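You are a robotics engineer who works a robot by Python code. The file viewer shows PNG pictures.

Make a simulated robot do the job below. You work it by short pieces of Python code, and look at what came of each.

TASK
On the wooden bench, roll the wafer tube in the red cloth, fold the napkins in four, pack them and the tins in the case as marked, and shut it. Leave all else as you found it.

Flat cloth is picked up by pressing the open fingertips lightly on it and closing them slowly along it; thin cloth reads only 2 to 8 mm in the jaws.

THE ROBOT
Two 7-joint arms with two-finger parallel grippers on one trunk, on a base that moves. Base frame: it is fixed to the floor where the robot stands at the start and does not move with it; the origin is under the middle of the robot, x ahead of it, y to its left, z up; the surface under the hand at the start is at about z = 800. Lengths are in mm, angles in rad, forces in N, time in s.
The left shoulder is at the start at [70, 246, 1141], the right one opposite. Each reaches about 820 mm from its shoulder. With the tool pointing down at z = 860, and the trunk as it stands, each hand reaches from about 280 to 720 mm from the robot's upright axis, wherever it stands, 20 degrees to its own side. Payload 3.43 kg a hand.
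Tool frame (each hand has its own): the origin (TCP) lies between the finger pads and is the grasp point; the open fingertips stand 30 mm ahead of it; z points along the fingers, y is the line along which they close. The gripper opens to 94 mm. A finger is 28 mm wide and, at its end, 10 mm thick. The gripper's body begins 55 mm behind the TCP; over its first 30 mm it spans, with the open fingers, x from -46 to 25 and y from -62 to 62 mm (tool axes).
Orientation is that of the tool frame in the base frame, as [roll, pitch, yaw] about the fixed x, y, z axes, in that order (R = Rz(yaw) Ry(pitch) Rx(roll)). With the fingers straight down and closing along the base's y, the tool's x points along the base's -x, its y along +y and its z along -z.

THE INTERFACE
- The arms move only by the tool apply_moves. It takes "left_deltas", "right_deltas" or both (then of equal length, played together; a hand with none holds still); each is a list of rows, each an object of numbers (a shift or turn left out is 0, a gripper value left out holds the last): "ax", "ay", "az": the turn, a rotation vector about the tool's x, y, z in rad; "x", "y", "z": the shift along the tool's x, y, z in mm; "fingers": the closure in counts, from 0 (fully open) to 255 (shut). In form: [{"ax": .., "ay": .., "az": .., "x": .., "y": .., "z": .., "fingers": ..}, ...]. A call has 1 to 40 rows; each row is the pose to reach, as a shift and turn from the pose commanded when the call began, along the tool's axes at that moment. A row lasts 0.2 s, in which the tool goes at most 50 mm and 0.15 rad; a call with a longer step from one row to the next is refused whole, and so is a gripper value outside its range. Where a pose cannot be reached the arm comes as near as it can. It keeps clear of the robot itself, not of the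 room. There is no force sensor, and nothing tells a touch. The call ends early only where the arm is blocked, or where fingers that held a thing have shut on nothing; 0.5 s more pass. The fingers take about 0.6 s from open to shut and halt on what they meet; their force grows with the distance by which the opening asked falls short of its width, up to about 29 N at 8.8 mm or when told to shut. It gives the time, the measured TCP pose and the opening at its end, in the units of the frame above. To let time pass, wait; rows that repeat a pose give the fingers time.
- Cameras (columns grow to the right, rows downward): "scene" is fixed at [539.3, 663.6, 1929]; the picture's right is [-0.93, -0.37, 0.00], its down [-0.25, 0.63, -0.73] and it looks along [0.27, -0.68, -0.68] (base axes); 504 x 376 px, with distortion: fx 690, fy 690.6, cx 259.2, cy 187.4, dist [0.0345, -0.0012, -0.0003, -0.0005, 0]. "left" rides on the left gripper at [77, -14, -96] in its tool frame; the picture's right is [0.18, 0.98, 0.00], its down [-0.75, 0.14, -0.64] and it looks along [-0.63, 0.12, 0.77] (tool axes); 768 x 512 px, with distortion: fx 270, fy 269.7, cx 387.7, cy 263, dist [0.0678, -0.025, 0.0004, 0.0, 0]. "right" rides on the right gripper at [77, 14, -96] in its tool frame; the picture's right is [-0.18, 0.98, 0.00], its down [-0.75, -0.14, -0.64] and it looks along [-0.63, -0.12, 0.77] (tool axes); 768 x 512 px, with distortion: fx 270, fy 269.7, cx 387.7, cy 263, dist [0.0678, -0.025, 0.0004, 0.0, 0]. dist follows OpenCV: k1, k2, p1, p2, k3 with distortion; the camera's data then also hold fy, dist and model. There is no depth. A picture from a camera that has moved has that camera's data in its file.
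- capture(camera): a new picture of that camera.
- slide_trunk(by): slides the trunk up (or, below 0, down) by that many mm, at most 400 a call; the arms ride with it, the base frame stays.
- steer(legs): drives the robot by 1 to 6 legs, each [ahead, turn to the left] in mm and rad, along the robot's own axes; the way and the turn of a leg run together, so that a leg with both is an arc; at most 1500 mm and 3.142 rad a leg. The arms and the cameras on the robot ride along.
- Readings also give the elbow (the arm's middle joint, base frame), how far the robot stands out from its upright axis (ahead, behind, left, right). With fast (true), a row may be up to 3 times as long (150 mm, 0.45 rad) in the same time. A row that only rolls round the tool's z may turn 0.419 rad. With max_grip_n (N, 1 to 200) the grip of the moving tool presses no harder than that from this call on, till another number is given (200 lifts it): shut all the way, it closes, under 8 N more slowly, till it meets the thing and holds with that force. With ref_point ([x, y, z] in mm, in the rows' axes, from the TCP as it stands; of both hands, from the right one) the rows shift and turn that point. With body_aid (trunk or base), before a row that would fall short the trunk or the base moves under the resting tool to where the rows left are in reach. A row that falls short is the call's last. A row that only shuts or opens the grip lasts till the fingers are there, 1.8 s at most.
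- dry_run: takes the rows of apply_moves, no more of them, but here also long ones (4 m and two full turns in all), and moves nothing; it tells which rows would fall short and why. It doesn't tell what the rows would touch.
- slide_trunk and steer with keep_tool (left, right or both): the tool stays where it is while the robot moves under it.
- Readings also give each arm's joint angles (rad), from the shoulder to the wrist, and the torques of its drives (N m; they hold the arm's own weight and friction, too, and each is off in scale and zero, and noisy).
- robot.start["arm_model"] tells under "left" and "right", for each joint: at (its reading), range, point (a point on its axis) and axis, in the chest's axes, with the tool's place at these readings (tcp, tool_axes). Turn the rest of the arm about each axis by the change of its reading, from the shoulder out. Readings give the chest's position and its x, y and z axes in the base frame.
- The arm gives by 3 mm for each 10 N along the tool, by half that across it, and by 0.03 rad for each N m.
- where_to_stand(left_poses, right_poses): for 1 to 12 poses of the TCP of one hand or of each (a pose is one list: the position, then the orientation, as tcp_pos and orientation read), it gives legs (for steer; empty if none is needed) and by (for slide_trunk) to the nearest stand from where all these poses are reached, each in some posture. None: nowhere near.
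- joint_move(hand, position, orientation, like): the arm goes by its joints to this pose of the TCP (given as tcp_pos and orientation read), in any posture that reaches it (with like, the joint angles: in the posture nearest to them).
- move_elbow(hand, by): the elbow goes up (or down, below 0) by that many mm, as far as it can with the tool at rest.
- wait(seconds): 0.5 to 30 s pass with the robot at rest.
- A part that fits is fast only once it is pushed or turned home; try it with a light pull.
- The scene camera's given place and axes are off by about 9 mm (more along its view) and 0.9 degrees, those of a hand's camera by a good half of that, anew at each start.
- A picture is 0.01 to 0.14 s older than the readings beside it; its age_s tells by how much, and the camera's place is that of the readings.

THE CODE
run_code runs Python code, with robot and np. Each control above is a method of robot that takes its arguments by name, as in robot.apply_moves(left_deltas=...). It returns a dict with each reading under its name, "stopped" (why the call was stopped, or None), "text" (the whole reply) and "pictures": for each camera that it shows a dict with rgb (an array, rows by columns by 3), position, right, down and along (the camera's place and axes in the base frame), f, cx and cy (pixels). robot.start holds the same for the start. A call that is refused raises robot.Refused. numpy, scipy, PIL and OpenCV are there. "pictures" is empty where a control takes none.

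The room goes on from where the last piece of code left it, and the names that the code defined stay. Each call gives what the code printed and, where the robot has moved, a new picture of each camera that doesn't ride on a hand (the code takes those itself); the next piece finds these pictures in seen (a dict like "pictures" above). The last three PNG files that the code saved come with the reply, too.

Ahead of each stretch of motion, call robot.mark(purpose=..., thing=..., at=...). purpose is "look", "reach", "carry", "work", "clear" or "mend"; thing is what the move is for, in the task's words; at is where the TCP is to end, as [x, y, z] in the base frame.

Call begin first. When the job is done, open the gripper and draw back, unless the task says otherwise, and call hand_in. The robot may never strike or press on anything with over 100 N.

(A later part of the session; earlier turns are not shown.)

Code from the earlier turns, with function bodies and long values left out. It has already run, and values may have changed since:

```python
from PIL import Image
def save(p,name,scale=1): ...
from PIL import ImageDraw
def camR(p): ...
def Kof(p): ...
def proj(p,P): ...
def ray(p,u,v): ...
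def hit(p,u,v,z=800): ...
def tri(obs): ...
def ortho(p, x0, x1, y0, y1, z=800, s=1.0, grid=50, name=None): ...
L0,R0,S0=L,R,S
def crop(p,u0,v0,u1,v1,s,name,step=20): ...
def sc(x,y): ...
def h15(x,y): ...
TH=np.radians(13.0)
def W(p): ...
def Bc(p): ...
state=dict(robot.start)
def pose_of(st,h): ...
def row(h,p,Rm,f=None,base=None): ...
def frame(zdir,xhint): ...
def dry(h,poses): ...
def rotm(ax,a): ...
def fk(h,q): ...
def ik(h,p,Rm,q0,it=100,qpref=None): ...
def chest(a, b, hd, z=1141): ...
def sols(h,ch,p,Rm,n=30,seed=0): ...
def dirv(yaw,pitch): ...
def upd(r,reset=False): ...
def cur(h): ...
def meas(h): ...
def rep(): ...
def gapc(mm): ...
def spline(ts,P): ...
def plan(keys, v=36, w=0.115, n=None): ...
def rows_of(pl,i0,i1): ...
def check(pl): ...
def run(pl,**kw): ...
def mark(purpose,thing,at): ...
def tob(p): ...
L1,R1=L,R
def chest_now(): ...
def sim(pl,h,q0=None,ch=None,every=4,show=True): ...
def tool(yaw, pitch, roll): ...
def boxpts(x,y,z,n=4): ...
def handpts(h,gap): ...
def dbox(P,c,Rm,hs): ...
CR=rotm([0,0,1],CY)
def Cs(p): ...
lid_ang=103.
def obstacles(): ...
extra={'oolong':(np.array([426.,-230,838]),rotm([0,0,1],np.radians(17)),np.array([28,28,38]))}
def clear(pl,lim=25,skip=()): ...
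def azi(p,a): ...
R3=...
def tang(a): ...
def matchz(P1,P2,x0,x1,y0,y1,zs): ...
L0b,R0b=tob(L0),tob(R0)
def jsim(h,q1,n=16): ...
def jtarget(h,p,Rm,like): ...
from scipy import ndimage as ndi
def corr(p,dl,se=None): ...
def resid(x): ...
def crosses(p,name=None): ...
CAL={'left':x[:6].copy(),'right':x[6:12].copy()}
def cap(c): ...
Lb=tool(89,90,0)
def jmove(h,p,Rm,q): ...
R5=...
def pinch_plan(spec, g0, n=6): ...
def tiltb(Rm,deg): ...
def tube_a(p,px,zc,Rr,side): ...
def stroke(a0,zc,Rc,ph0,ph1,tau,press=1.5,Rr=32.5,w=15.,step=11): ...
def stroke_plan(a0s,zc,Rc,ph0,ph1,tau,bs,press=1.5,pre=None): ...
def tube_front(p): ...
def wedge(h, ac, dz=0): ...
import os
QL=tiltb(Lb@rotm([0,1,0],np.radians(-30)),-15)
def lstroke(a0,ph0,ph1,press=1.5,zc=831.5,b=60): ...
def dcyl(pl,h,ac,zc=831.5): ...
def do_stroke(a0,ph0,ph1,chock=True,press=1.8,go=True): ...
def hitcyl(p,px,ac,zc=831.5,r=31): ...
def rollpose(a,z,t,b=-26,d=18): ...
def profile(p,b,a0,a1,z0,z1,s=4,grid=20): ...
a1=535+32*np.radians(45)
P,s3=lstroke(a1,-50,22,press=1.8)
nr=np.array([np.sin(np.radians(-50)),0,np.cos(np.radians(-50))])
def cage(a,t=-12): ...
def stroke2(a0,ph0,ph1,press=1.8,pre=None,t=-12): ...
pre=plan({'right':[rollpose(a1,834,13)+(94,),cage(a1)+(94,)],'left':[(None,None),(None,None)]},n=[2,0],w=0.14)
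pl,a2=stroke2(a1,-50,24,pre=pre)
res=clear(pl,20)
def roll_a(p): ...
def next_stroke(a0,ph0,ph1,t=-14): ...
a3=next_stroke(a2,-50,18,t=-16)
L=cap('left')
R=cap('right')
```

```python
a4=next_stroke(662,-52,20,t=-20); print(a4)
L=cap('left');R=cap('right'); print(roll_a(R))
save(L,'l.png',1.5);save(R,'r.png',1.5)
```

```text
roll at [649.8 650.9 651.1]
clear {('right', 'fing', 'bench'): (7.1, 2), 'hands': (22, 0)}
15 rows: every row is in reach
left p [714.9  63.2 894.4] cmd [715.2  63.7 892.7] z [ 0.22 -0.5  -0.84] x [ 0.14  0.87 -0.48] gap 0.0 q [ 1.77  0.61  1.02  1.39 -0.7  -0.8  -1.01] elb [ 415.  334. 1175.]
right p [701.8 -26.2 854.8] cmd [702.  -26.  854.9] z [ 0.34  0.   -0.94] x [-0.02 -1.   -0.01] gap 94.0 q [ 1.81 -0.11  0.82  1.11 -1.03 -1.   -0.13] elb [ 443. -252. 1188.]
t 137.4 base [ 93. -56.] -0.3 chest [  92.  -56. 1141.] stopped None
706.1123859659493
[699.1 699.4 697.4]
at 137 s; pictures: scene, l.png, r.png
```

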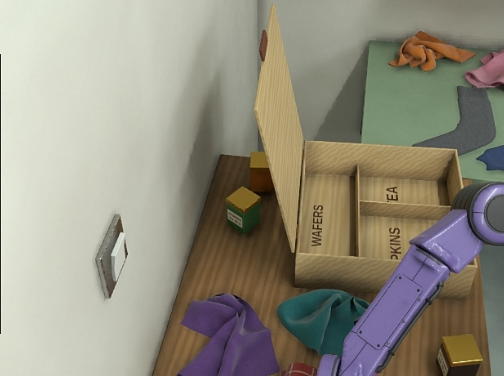

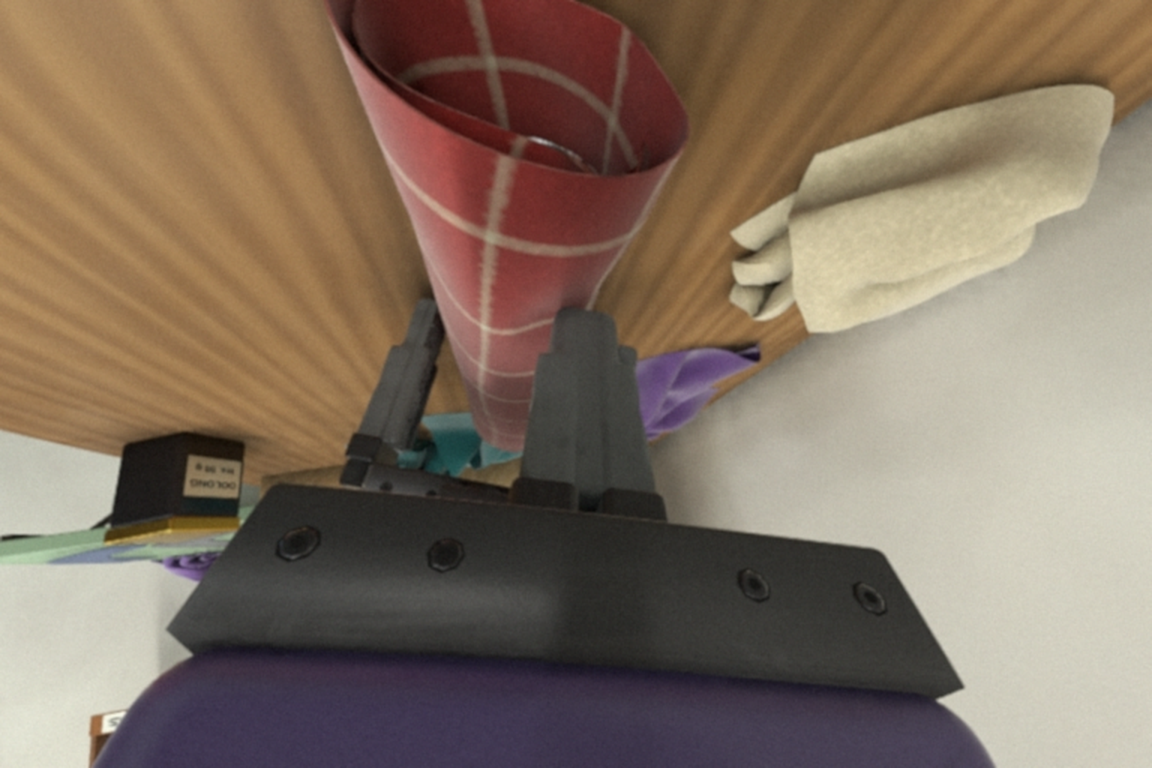

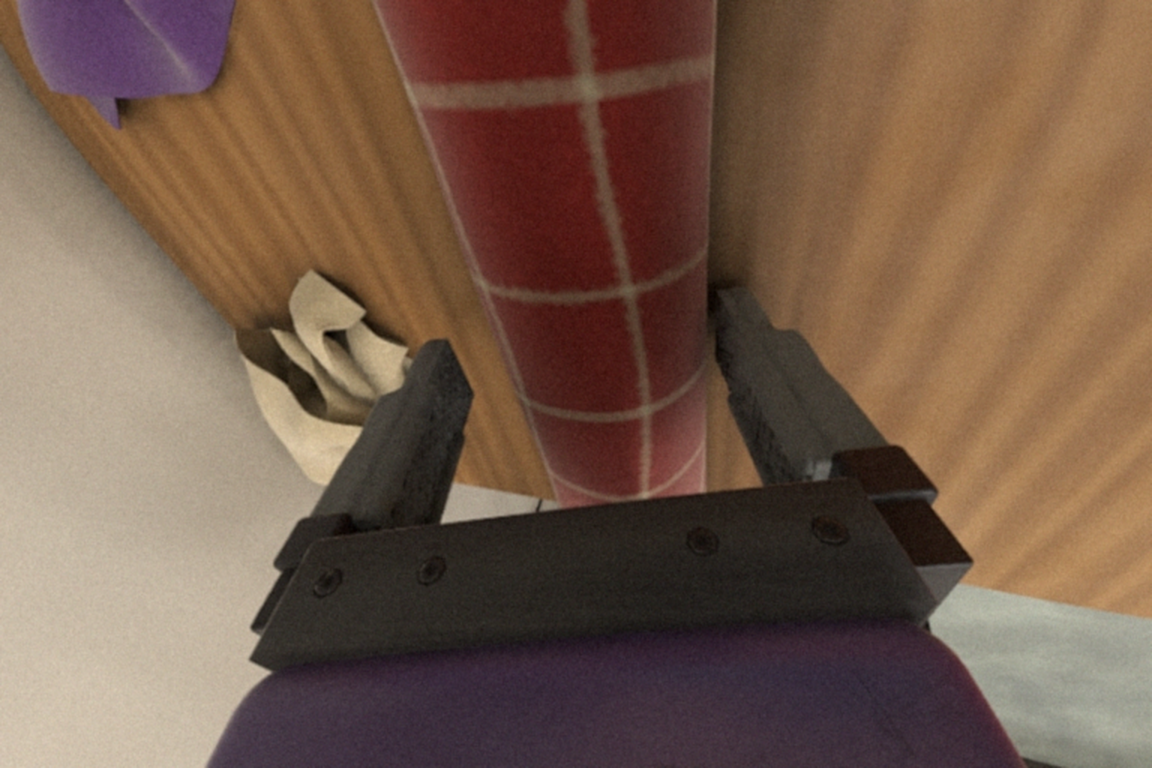

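```python
a5=next_stroke(700,-36,-15,t=-22); print(a5)
R=cap('right'); print('held',roll_a(R))
p0=cur('left')[0]
mark('clear','wafer tube in the red cloth',p0+[-20,30,50])
run(plan({'left':[(p0+[0,1,9],None),(p0+[-20,35,55],None)]},v=[4,22]))
L=cap('left');R=cap('right'); print('free',roll_a(R))
save(L,'l.png',1.5);save(R,'r.png',1.5)
```

```text
roll at [699.2 699.9 697.5]
clear {('right', 'fing', 'bench'): (5.4, 2), 'hands': (21, 1)}
9 rows: every row is in reach
left p [716.6  63.4 893.4] cmd [717.1  63.7 893.5] z [ 0.21 -0.5  -0.84] x [ 0.14  0.87 -0.48] gap 0.0 q [ 1.76  0.61  1.02  1.38 -0.7  -0.81 -1.01] elb [ 416.  333. 1174.]
right p [721.3 -25.4 854.4] cmd [721.2 -26.  854.7] z [ 0.37  0.   -0.93] x [-0.01 -1.   -0.01] gap 94.0 q [ 1.78 -0.14  0.8   1.02 -1.04 -0.99 -0.17] elb [ 443. -244. 1179.]
t 141.3 base [ 93. -56.] -0.3 chest [  93.  -56. 1142.] stopped None
725.9286125734019
held [721.5 722.  719.3]
free [718.  720.1 715.3]
at 143 s; pictures: scene, l.png, r.png
```

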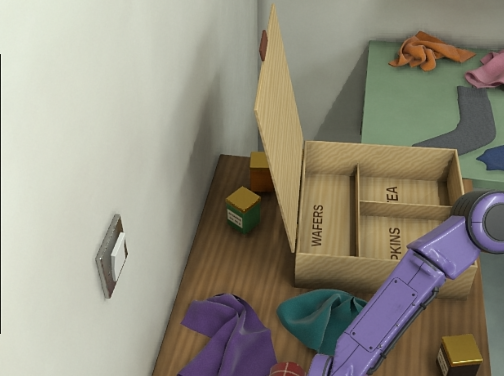

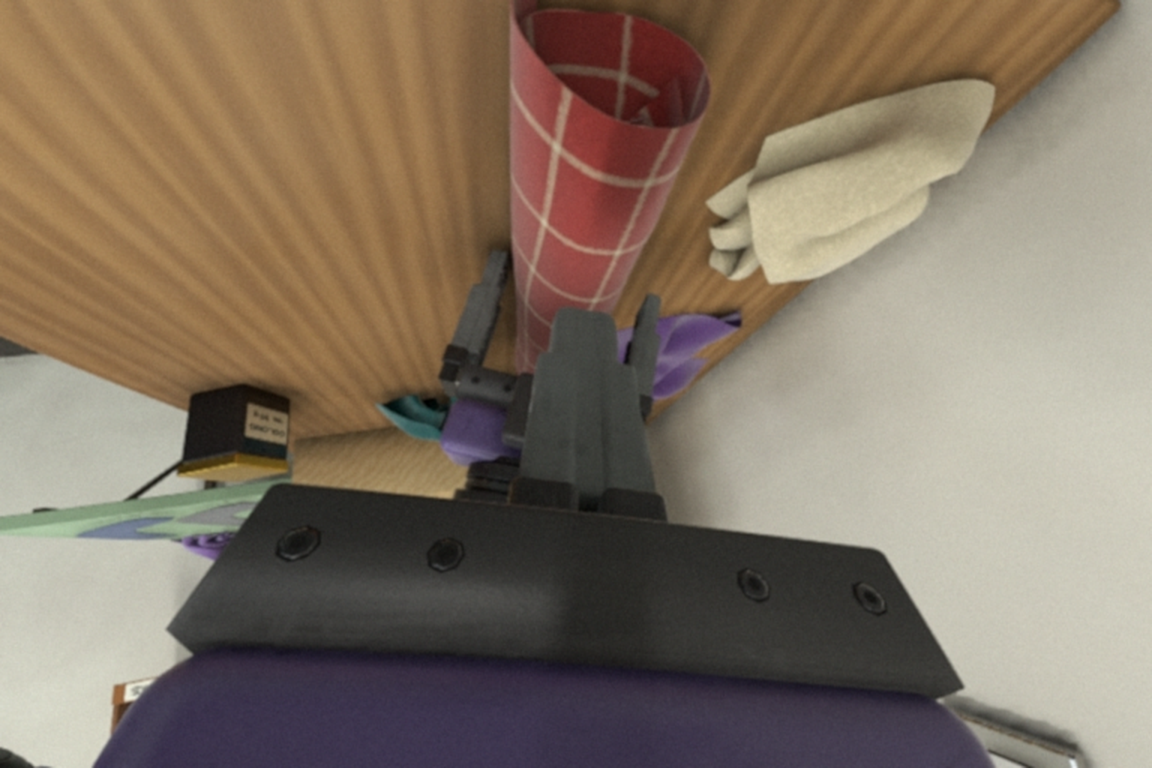

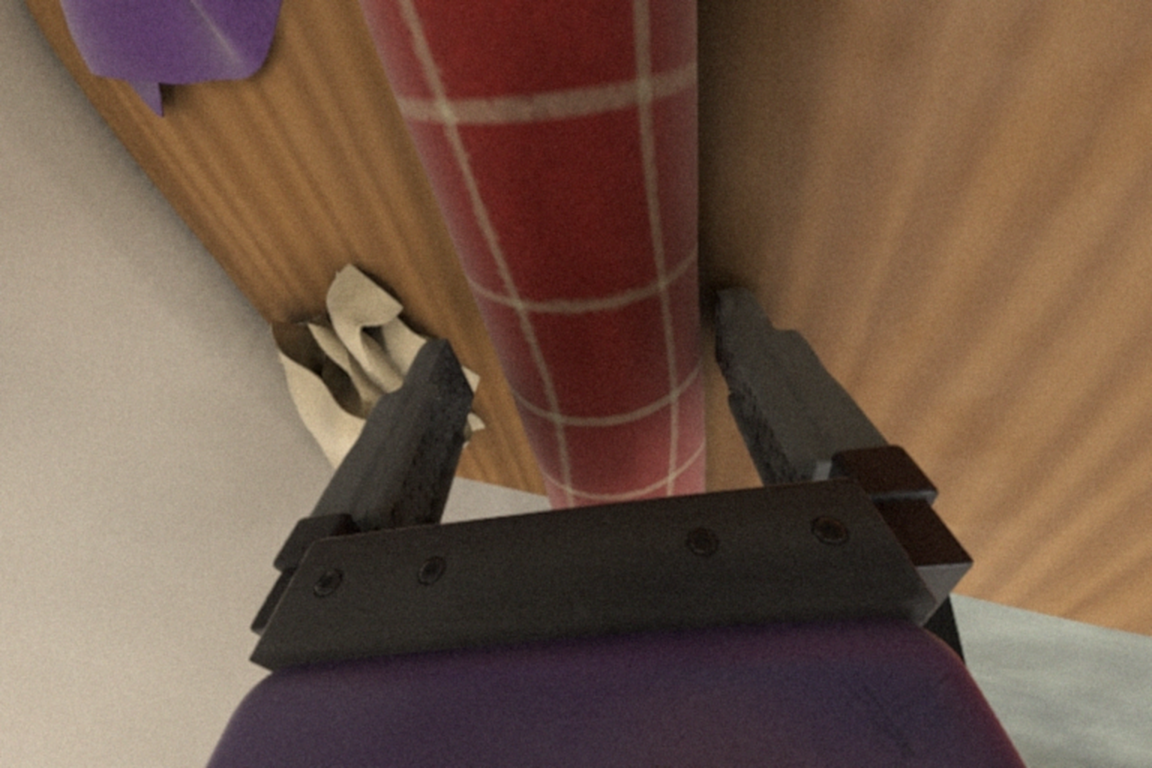

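```python
R=cap('right'); print(roll_a(R))
L1c=corr(L1,CAL['left']);R3c=corr(R3,CAL['right']);Sb=tob(S0)
M=Image.new('RGB',(1500,1100))
M.paste(crop(L1c,335,10,485,225,5,'t.png',10),(0,0)); M.paste(crop(R3c,400,120,530,290,5.7,'t.png',10),(755,0)); M.save('m.png')
M=Image.new('RGB',(1400,1400))
M.paste(crop(R5,0,0,250,140,5.5,'t.png',10),(0,0)); M.paste(crop(Sb,270,280,405,365,7.4,'t.png',10),(0,772)); M.save('r.png'); os.remove('t.png')
```

```text
[721.5 721.9 719.2]
at 143 s; pictures: m.png, r.png
```

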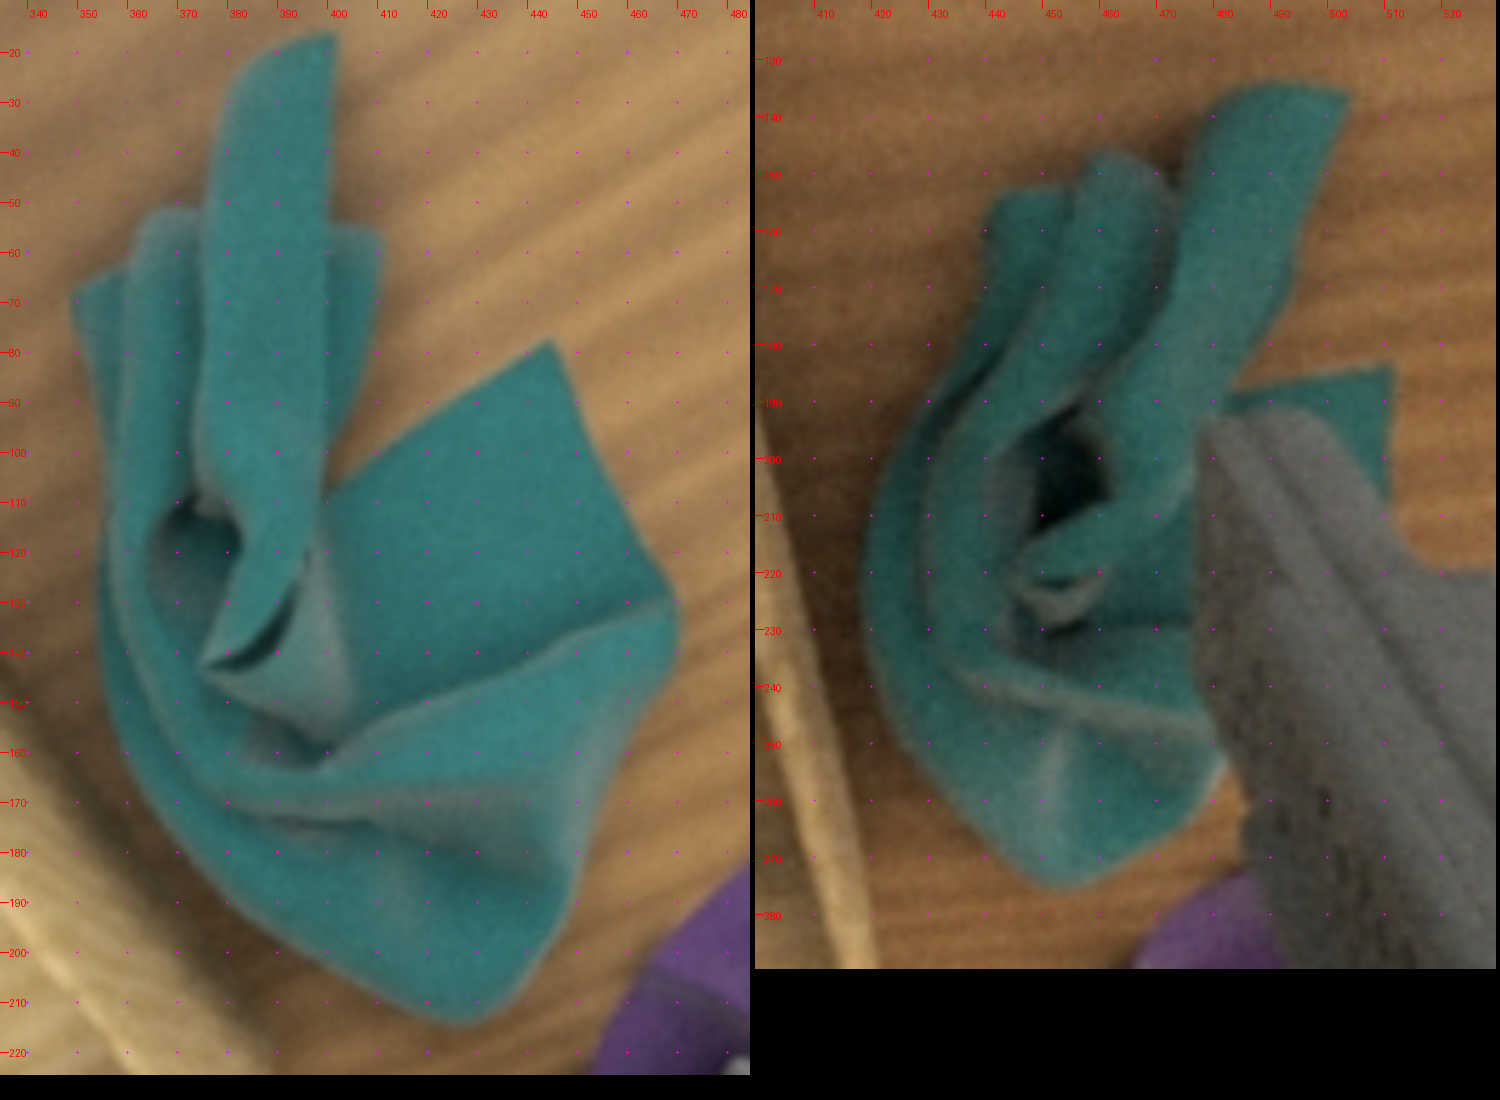

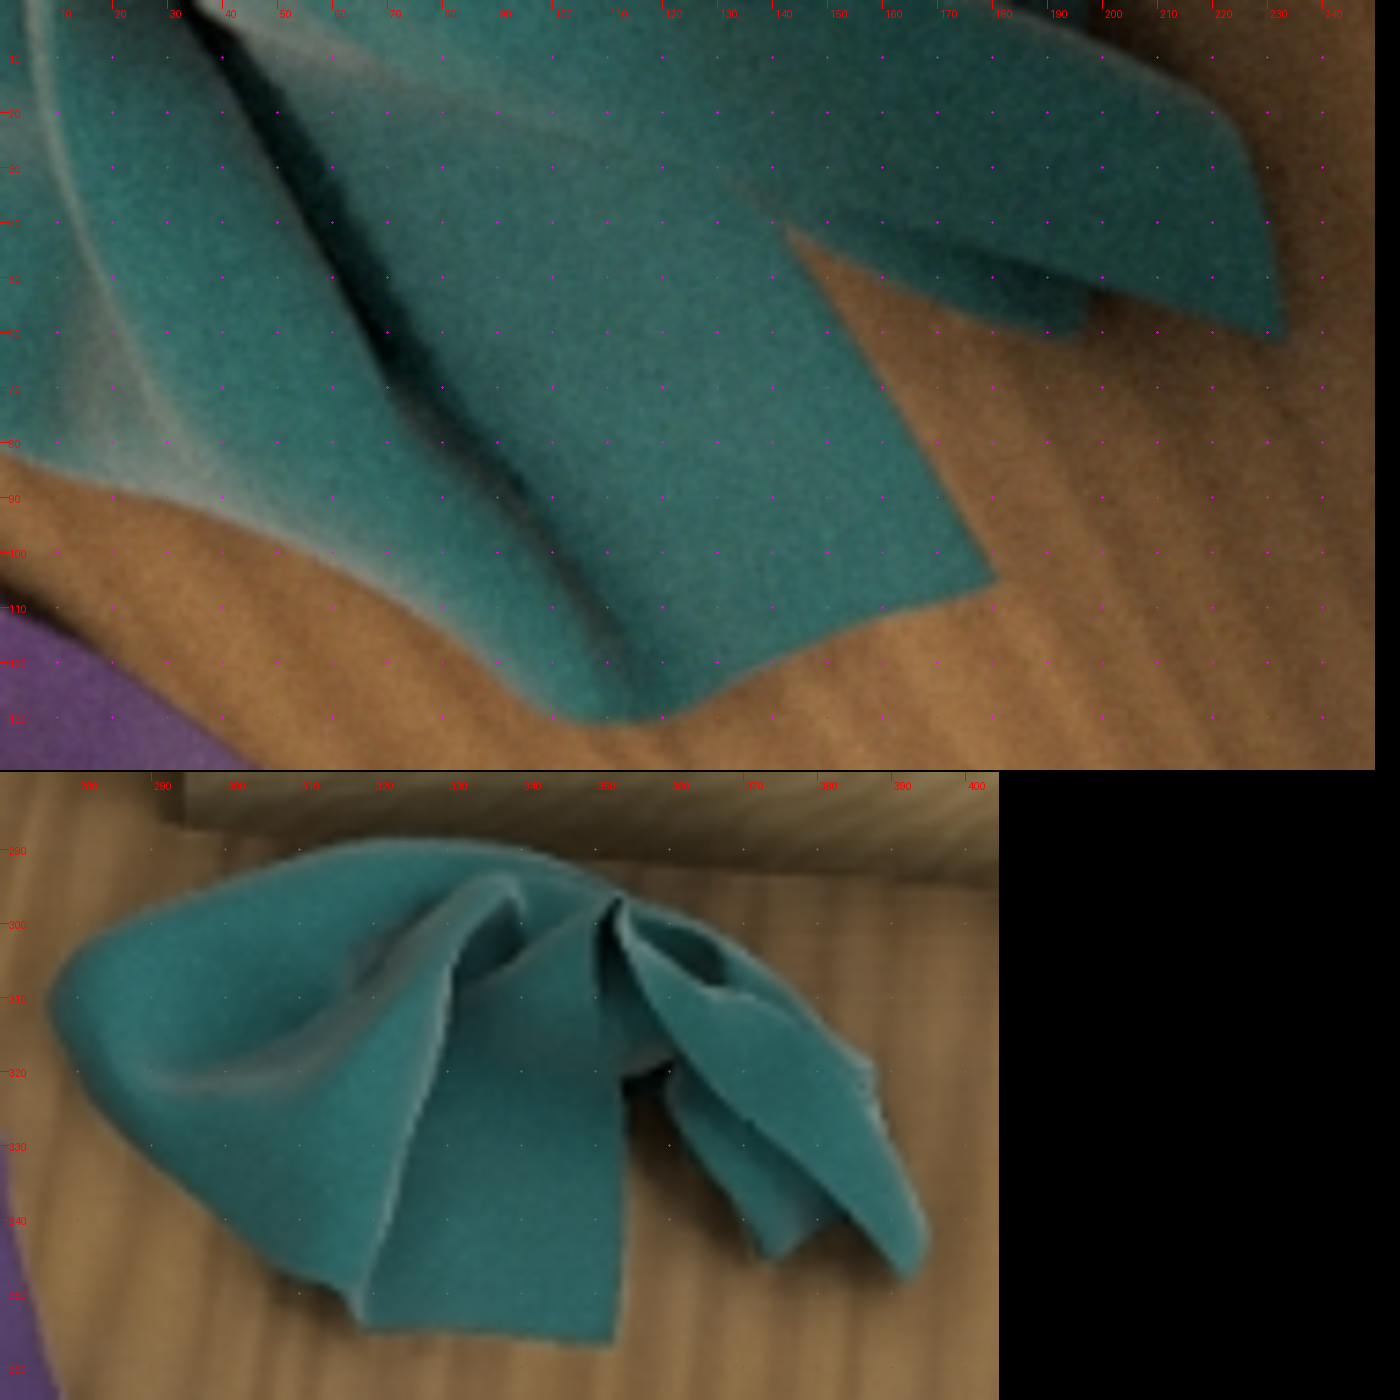

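```python
TA=tri([(L1c,445,77),(R3c,511,183),(R5,181,104)]);TB=tri([(L1c,402,16),(R3c,504,136),(R5,233,61)]);print(TA,TB)
TP=tri([(L1c,375,143),(R3c,444,218)]);TC=tri([(L1c,349,68),(R3c,441,153)]);T2=tri([(L1c,411,56),(R5,196,61)]);print(TP,TC,T2)
print('flap ridge end',tri([(L1c,383,24),(R3c,482,136),(R5,224,22)]))
R0c=corr(R0b,CAL['right']);L0c=corr(L0b,CAL['left']);R1c=corr(R1,CAL['right'])
K1=tri([(R0c,*h15(632,314)),(R1c,*h15(1030,42)),(R3c,*h15(519,-8))][:2]);K2=tri([(R0c,*h15(291,458)),(R1c,*h15(592,445))]);K3=tri([(L1c,*h15(585,380)),(R3c,*h15(635,466))]);print(K1,K2,K3)
K1b=tri([(R0c,*h15(640,311)),(R1c,*h15(1030,42))]);print(K1b)
print('div',tri([(R3c,*h15(203,127)),(L1c,*h15(76,152))]),tri([(R3c,*h15(276,402)),(L1c,*h15(264,402))]),tri([(R1c,*h15(1077,259)),(L1c,*h15(477,259))]))
print('floor',tri([(R3c,*h15(251,116)),(L1c,*h15(127,137))]),tri([(R3c,*h15(543,248)),(R1c,*h15(952,222))]),tri([(R3c,*h15(387,262)),(L1c,*h15(292,243))]))
```

```text
(array([ 610.79, -229.24,  800.32]), [0.2, 0.2, 0.3]) (array([ 538.52, -249.71,  814.97]), [0.2, 0.6, 0.5])
(array([ 620.83, -331.73,  845.82]), [0.6, 0.6]) (array([ 546.74, -323.95,  804.3 ]), [0.7, 0.7]) (array([ 572.32, -255.64,  806.43]), [0.1, 0.1])
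flap ridge end (array([ 534.74, -272.25,  807.38]), [2.5, 1.9, 1.0])
(array([ 390.8 , -400.67,  910.95]), [1.7, 1.7]) (array([ 413.43, -756.39,  901.91]), [0.1, 0.1]) (array([ 741.09, -379.49,  903.31]), [0.3, 0.3])
(array([ 397.08, -395.41,  900.65]), [1.4, 1.4])
div (array([ 410.23, -618.05,  849.97]), [0.2, 0.2]) (array([ 629.89, -731.87,  846.  ]), [2.0, 2.0]) (array([ 605.79, -402.65,  861.96]), [8.8, 8.8])
floor (array([ 410.44, -612.27,  807.4 ]), [0.1, 0.1]) (array([ 540.73, -429.99,  807.24]), [0.2, 0.2]) (array([ 527.9 , -573.39,  806.66]), [1.1, 1.1])
at 143 s; pictures: none, as the robot has not moved
```

```python
def base_now():
    x,y,hd=state['robot x, y, heading']; return Bc([x,y,0]),hd-TH
def pre_base(p,Rm,ahead,turn):
    c,hd=base_now(); chord=ahead*np.sinc(turn/2/np.pi); c2=c+chord*np.array([np.cos(hd+turn/2),np.sin(hd+turn/2),0])
    Z=rotm([0,0,1],-turn); return c+Z@(np.array(p,float)-c2),Z@Rm
extra['roll']=(np.array([721.,-24,833]),np.eye(3),np.array([33,145,33]))
# case, measured anew
def obstacles():
    o={}
    o['caseL']=(Cs([175,-3,52]),CR,np.array([175,3,52]));o['caseR']=(Cs([175,-355,52]),CR,np.array([175,3,52]))
    o['caseF']=(Cs([3,-179,52]),CR,np.array([3,179,52]));o['caseB']=(Cs([347,-179,52]),CR,np.array([3,179,52]))
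    o['div1']=(Cs([220,-179,25]),CR,np.array([3,179,25]));o['div2']=(Cs([110,-220,25]),CR,np.array([110,3,25]))
    a=np.radians(lid_ang); u=np.array([-np.cos(a),0,np.sin(a)]); n=np.array([np.sin(a),0,np.cos(a)])
    o['lid']=(Cs(np.array([352,-179,106])+u*175+n*3),CR@np.stack([u,np.cross(n,u),n],1),np.array([175,179,3]))
    o['wall']=(np.array([1075.,0,1000]),np.eye(3),np.array([100,2000,1000]))
    o['bench']=(np.array([666.,-322,780]),np.eye(3),np.array([309,458,20]))
    o.update(extra); return o
C0=np.array([394.,-397.,800.])
ah,tn=58,np.radians(-12)
QB=tool(139,90,0)
pr,Qr=pre_base([545,-262,935],QB,ah,tn); pl_,Ql=pre_base([640,-85,975],Lb@rotm([0,1,0],np.radians(-8)),ah,tn); print(pr,pl_)
p0,Q0=cur('right')
pl=plan({'right':[(p0-Q0[:,2]*62,Q0,94),([610,-105,945],tool(-150,85,0),70),(pr,Qr,40)],'left':[([675,115,965],None),([640,85,975],Lb@rotm([0,1,0],np.radians(-18)),30),(pl_,Ql,48)]},v=[16,36,36],w=0.14)
res=clear(pl,30); ok=check(pl)
```

```text
[ 520.25 -169.18  935.  ] [576.38  23.71 975.  ]
clear {('right', 'fing', 'bench'): (16.4, 0), ('right', 'fing', 'roll'): (2.5, 0), 'hands': (51, 0)}
20 rows: every row is in reach
at 143 s; pictures: scene
```

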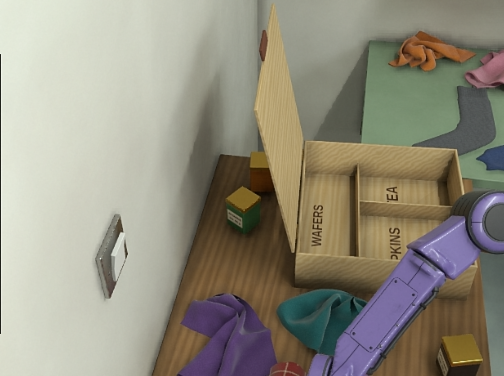

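```python
print(dcyl(pl,'right',722)[:10])
mark('clear','wafer tube in the red cloth',pr); run(pl)
L=cap('left'); save(L,'l0.png',1.2)
mark('reach','teal napkin',[545,-262,935])
r=robot.steer(legs=[[ah,float(tn)]]); upd(r,True); rep()
L=cap('left');R=cap('right'); L6,R6=L,R
save(L,'l.png',1.5);save(R,'r.png',1.5)
```

```text
[6.7, 11.0, 22.7, 34.8, 44.3, 45.2, 48.4, 52.2, 56.9, 63.8]
left p [641.1 -85.9 974.8] cmd [641.1 -85.9 974.8] z [-0.   -0.14 -0.99] x [ 0.02  0.99 -0.14] gap 48.6 q [ 2.29  0.43  0.8   1.82 -0.6  -1.12 -0.13] elb [ 508.  213. 1305.]
right p [ 545.9 -263.3  935.5] cmd [ 545.9 -263.3  935.5] z [ 0. -0. -1.] x [-0.75  0.66 -0.  ] gap 40.6 q [ 2.55  0.12  0.47  2.02 -0.35 -0.8   1.51] elb [ 341. -377. 1366.]
t 149.8 base [151. -63.] -12.7 chest [ 151.  -62. 1142.] stopped None
at 150 s; pictures: scene, l0.png, l.png, r.png
```

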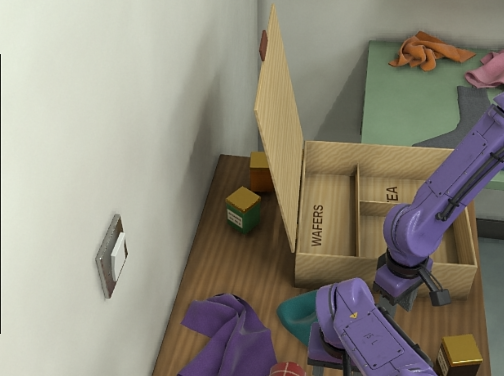

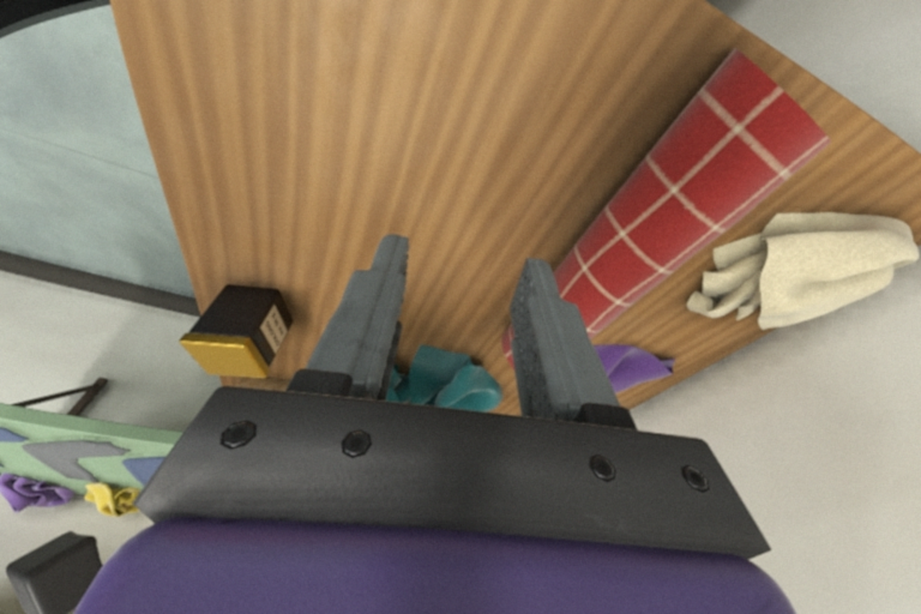

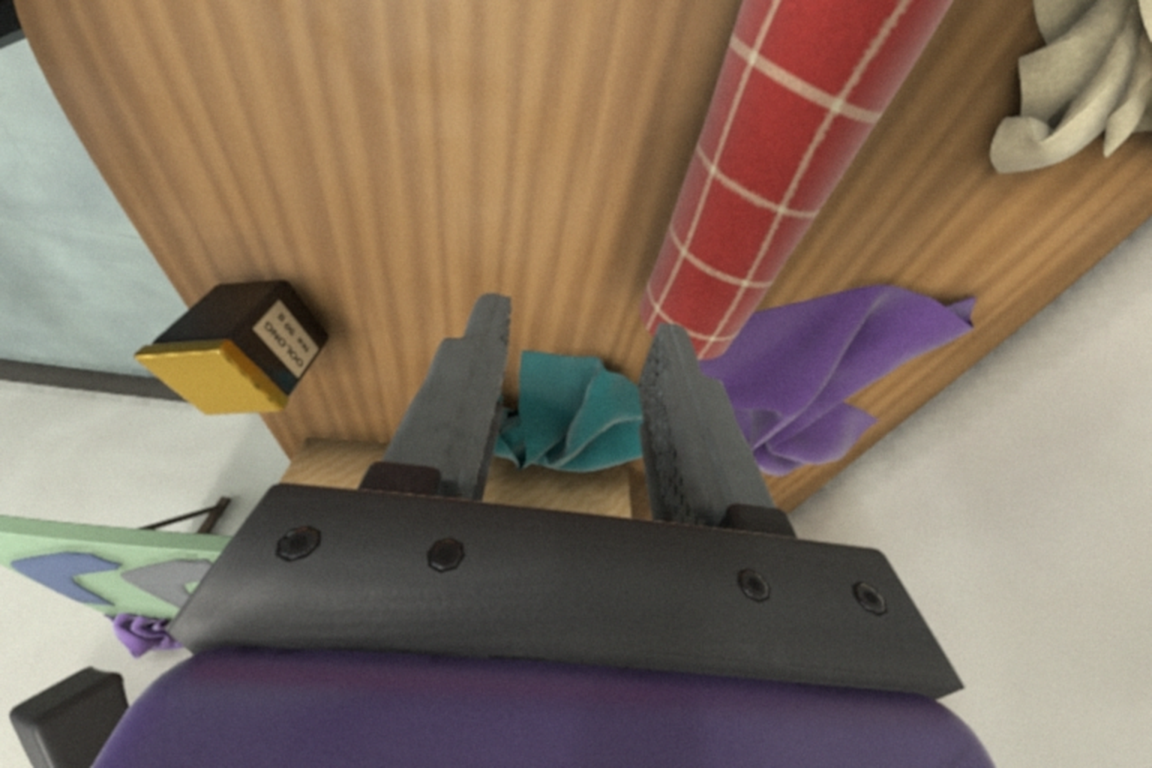

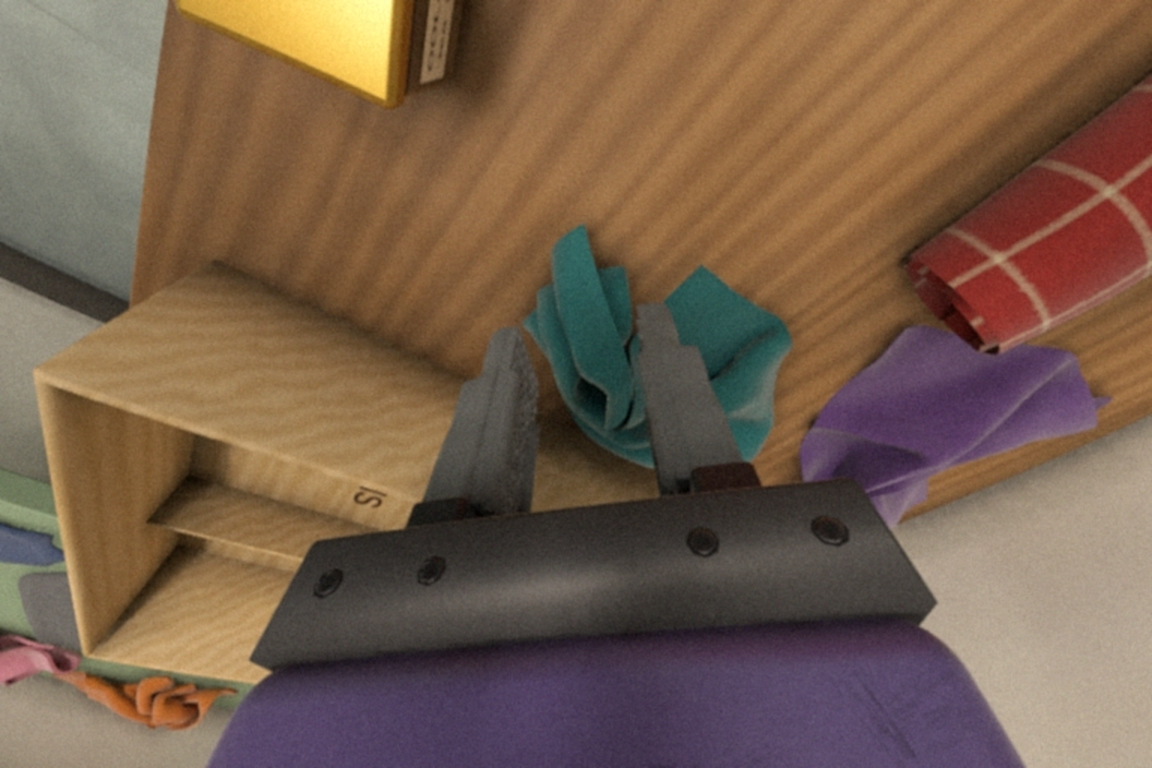

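```python
def foot(I,x1,y1,s,p,Rm,gap,col=(255,255,0)):
    D=ImageDraw.Draw(I)
    for sg in (1,-1):
        P=[np.array(p)+Rm@[x,sg*y,30] for x,y in [(-14,gap/2),(14,gap/2),(14,gap/2+10),(-14,gap/2+10),(-14,gap/2)]]
        D.line([((y1-q[1])*s,(x1-q[0])*s) for q in P],fill=col,width=1)
I=ortho(R,500,700,-380,-180,z=812,s=5,grid=20); foot(I,700,-180,5,[544,-265,830],QB,38); foot(I,700,-180,5,[630,-245,830],Lb,48,(255,0,255)); I.save('m.png')
crop(R,335,135,545,320,5.5,'r.png',10);
print(tri([(R,*h15(583,226)),(L1c,402,16),(R5,233,61)]),tri([(R,*h15(702,266)),(L,*h15(522,351))]))
```

```text
(array([ 538.51, -250.28,  816.71]), [1.6, 0.3, 1.4]) (array([ 610.97, -229.43,  803.96]), [0.6, 0.6])
at 150 s; pictures: m.png, r.png
```

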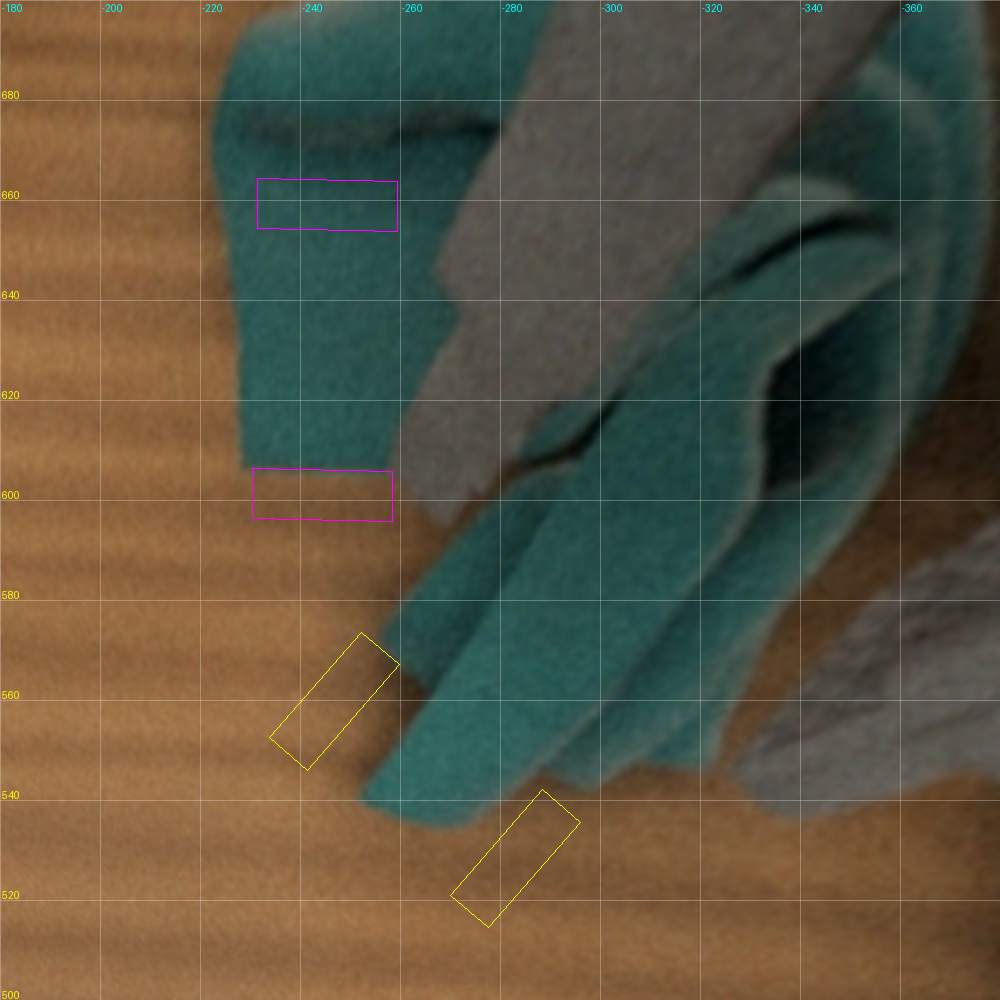

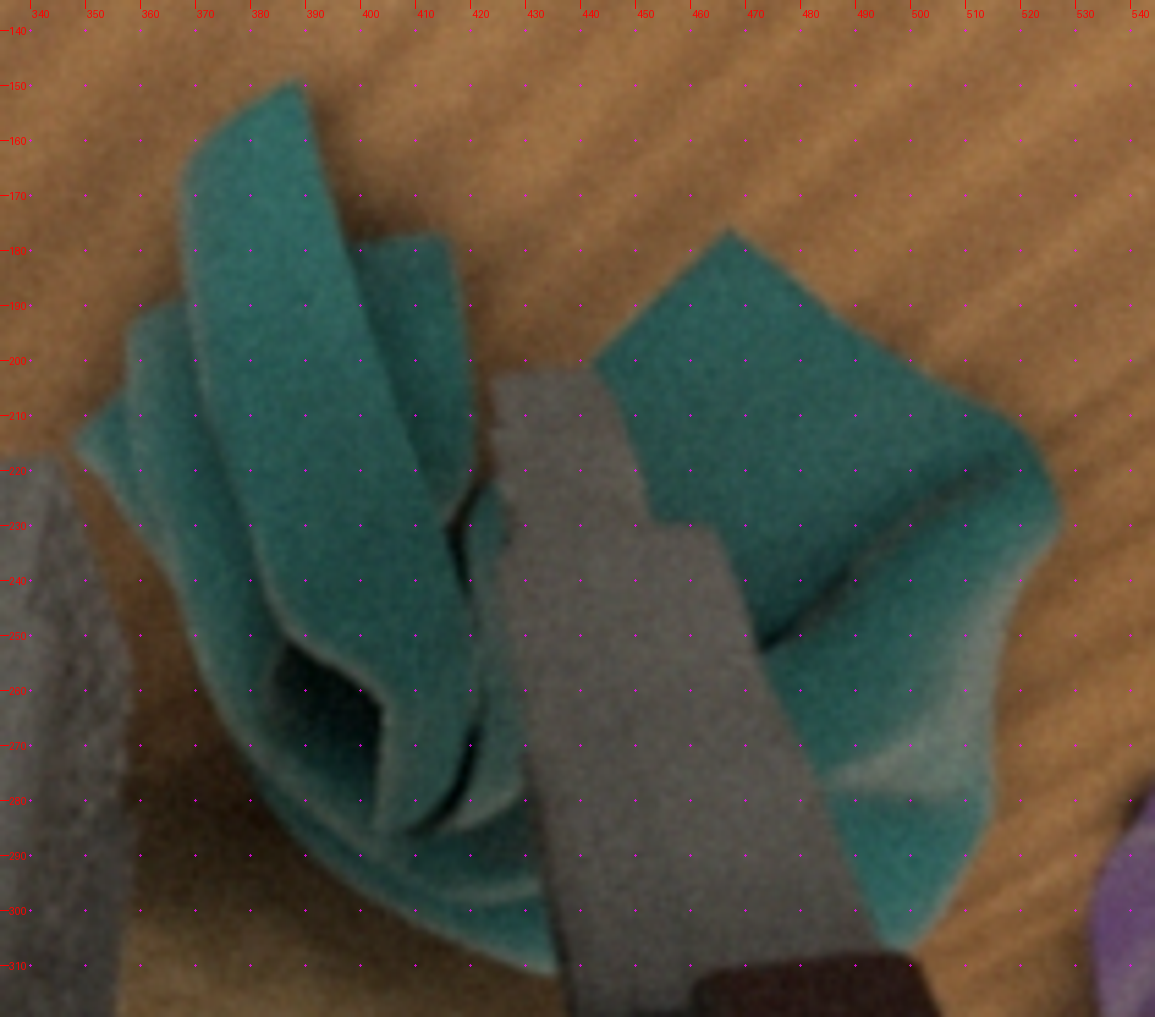

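```python
pB=np.array([544,-265,831.5])
pl=plan({'right':[(pB+[0,0,30],QB,36),(pB,QB,36)]},v=[28,12]); res=clear(pl,30)
if check(pl) and res.get(('right','cam','oolong'),(30,))[0]>8:
    mark('reach','teal napkin',pB); run(pl)
    run(pinch_plan({'right':[0,0,0]},36,n=4),max_grip_n=20); rep()
    R=cap('right'); crop(R,260,100,560,340,4,'r.png',20)
```

```text
clear {('right', 'fing', 'bench'): (1.5, 5)}
6 rows: every row is in reach
left p [641.4 -86.5 974.5] cmd [641.1 -85.9 974.8] z [-0.   -0.14 -0.99] x [ 0.02  0.99 -0.14] gap 48.6 q [ 2.29  0.43  0.8   1.82 -0.6  -1.12 -0.13] elb [ 508.  213. 1305.]
right p [ 544.6 -265.7  830.9] cmd [ 544.  -265.   831.5] z [ 0.  0. -1.] x [-0.76  0.65  0.  ] gap 9.8 q [ 2.29 -0.02  0.38  1.95 -0.51 -0.53  1.49] elb [ 399. -353. 1311.]
t 159.0 base [151. -63.] -12.7 chest [ 151.  -63. 1141.] stopped None
at 159 s; pictures: scene, r.png
```

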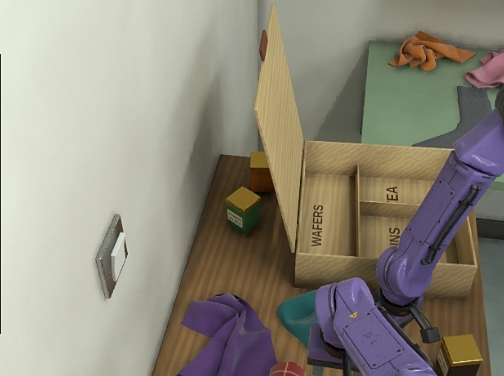

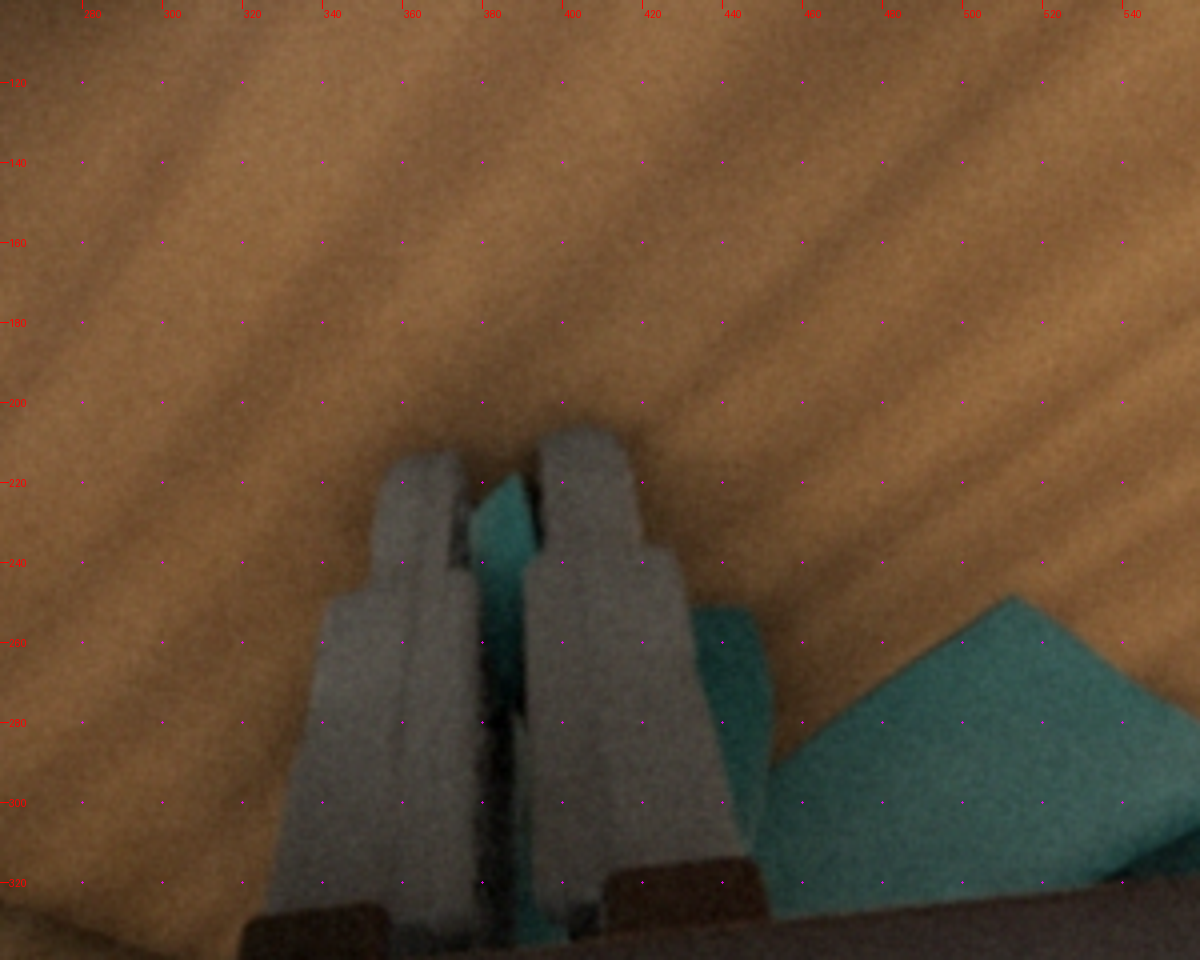

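```python
L=cap('left'); print(np.abs(L['rgb'][:250].astype(int)-L6['rgb'][:250]).mean())
mark('work','teal napkin',[535,-290,875])
pl=plan({'right':[([541,-270,850],tool(145,90,0)),([528,-292,880],tool(180,90,0))]},v=[10,16],w=0.14); clear(pl,30); run(pl,max_grip_n=25); rep()
L=cap('left');R=cap('right'); save(L,'l.png',1.5);save(R,'r.png',1.5)
```

```text
7.722770833333334
clear {('right', 'fing', 'bench'): (9.8, 0)}
left p [641.5 -86.6 974.4] cmd [641.1 -85.9 974.8] z [-0.   -0.14 -0.99] x [ 0.02  0.99 -0.14] gap 48.6 q [ 2.29  0.43  0.8   1.82 -0.6  -1.12 -0.13] elb [ 508.  213. 1305.]
right p [ 528.4 -292.7  879.8] cmd [ 528. -292.  880.] z [ 0.  0. -1.] x [-1.  0.  0.] gap 6.2 q [ 2.39  0.25  0.45  2.08 -0.72 -0.72  0.96] elb [ 361. -424. 1330.]
t 161.2 base [151. -63.] -12.7 chest [ 151.  -63. 1142.] stopped None
at 161 s; pictures: scene, l.png, r.png
```

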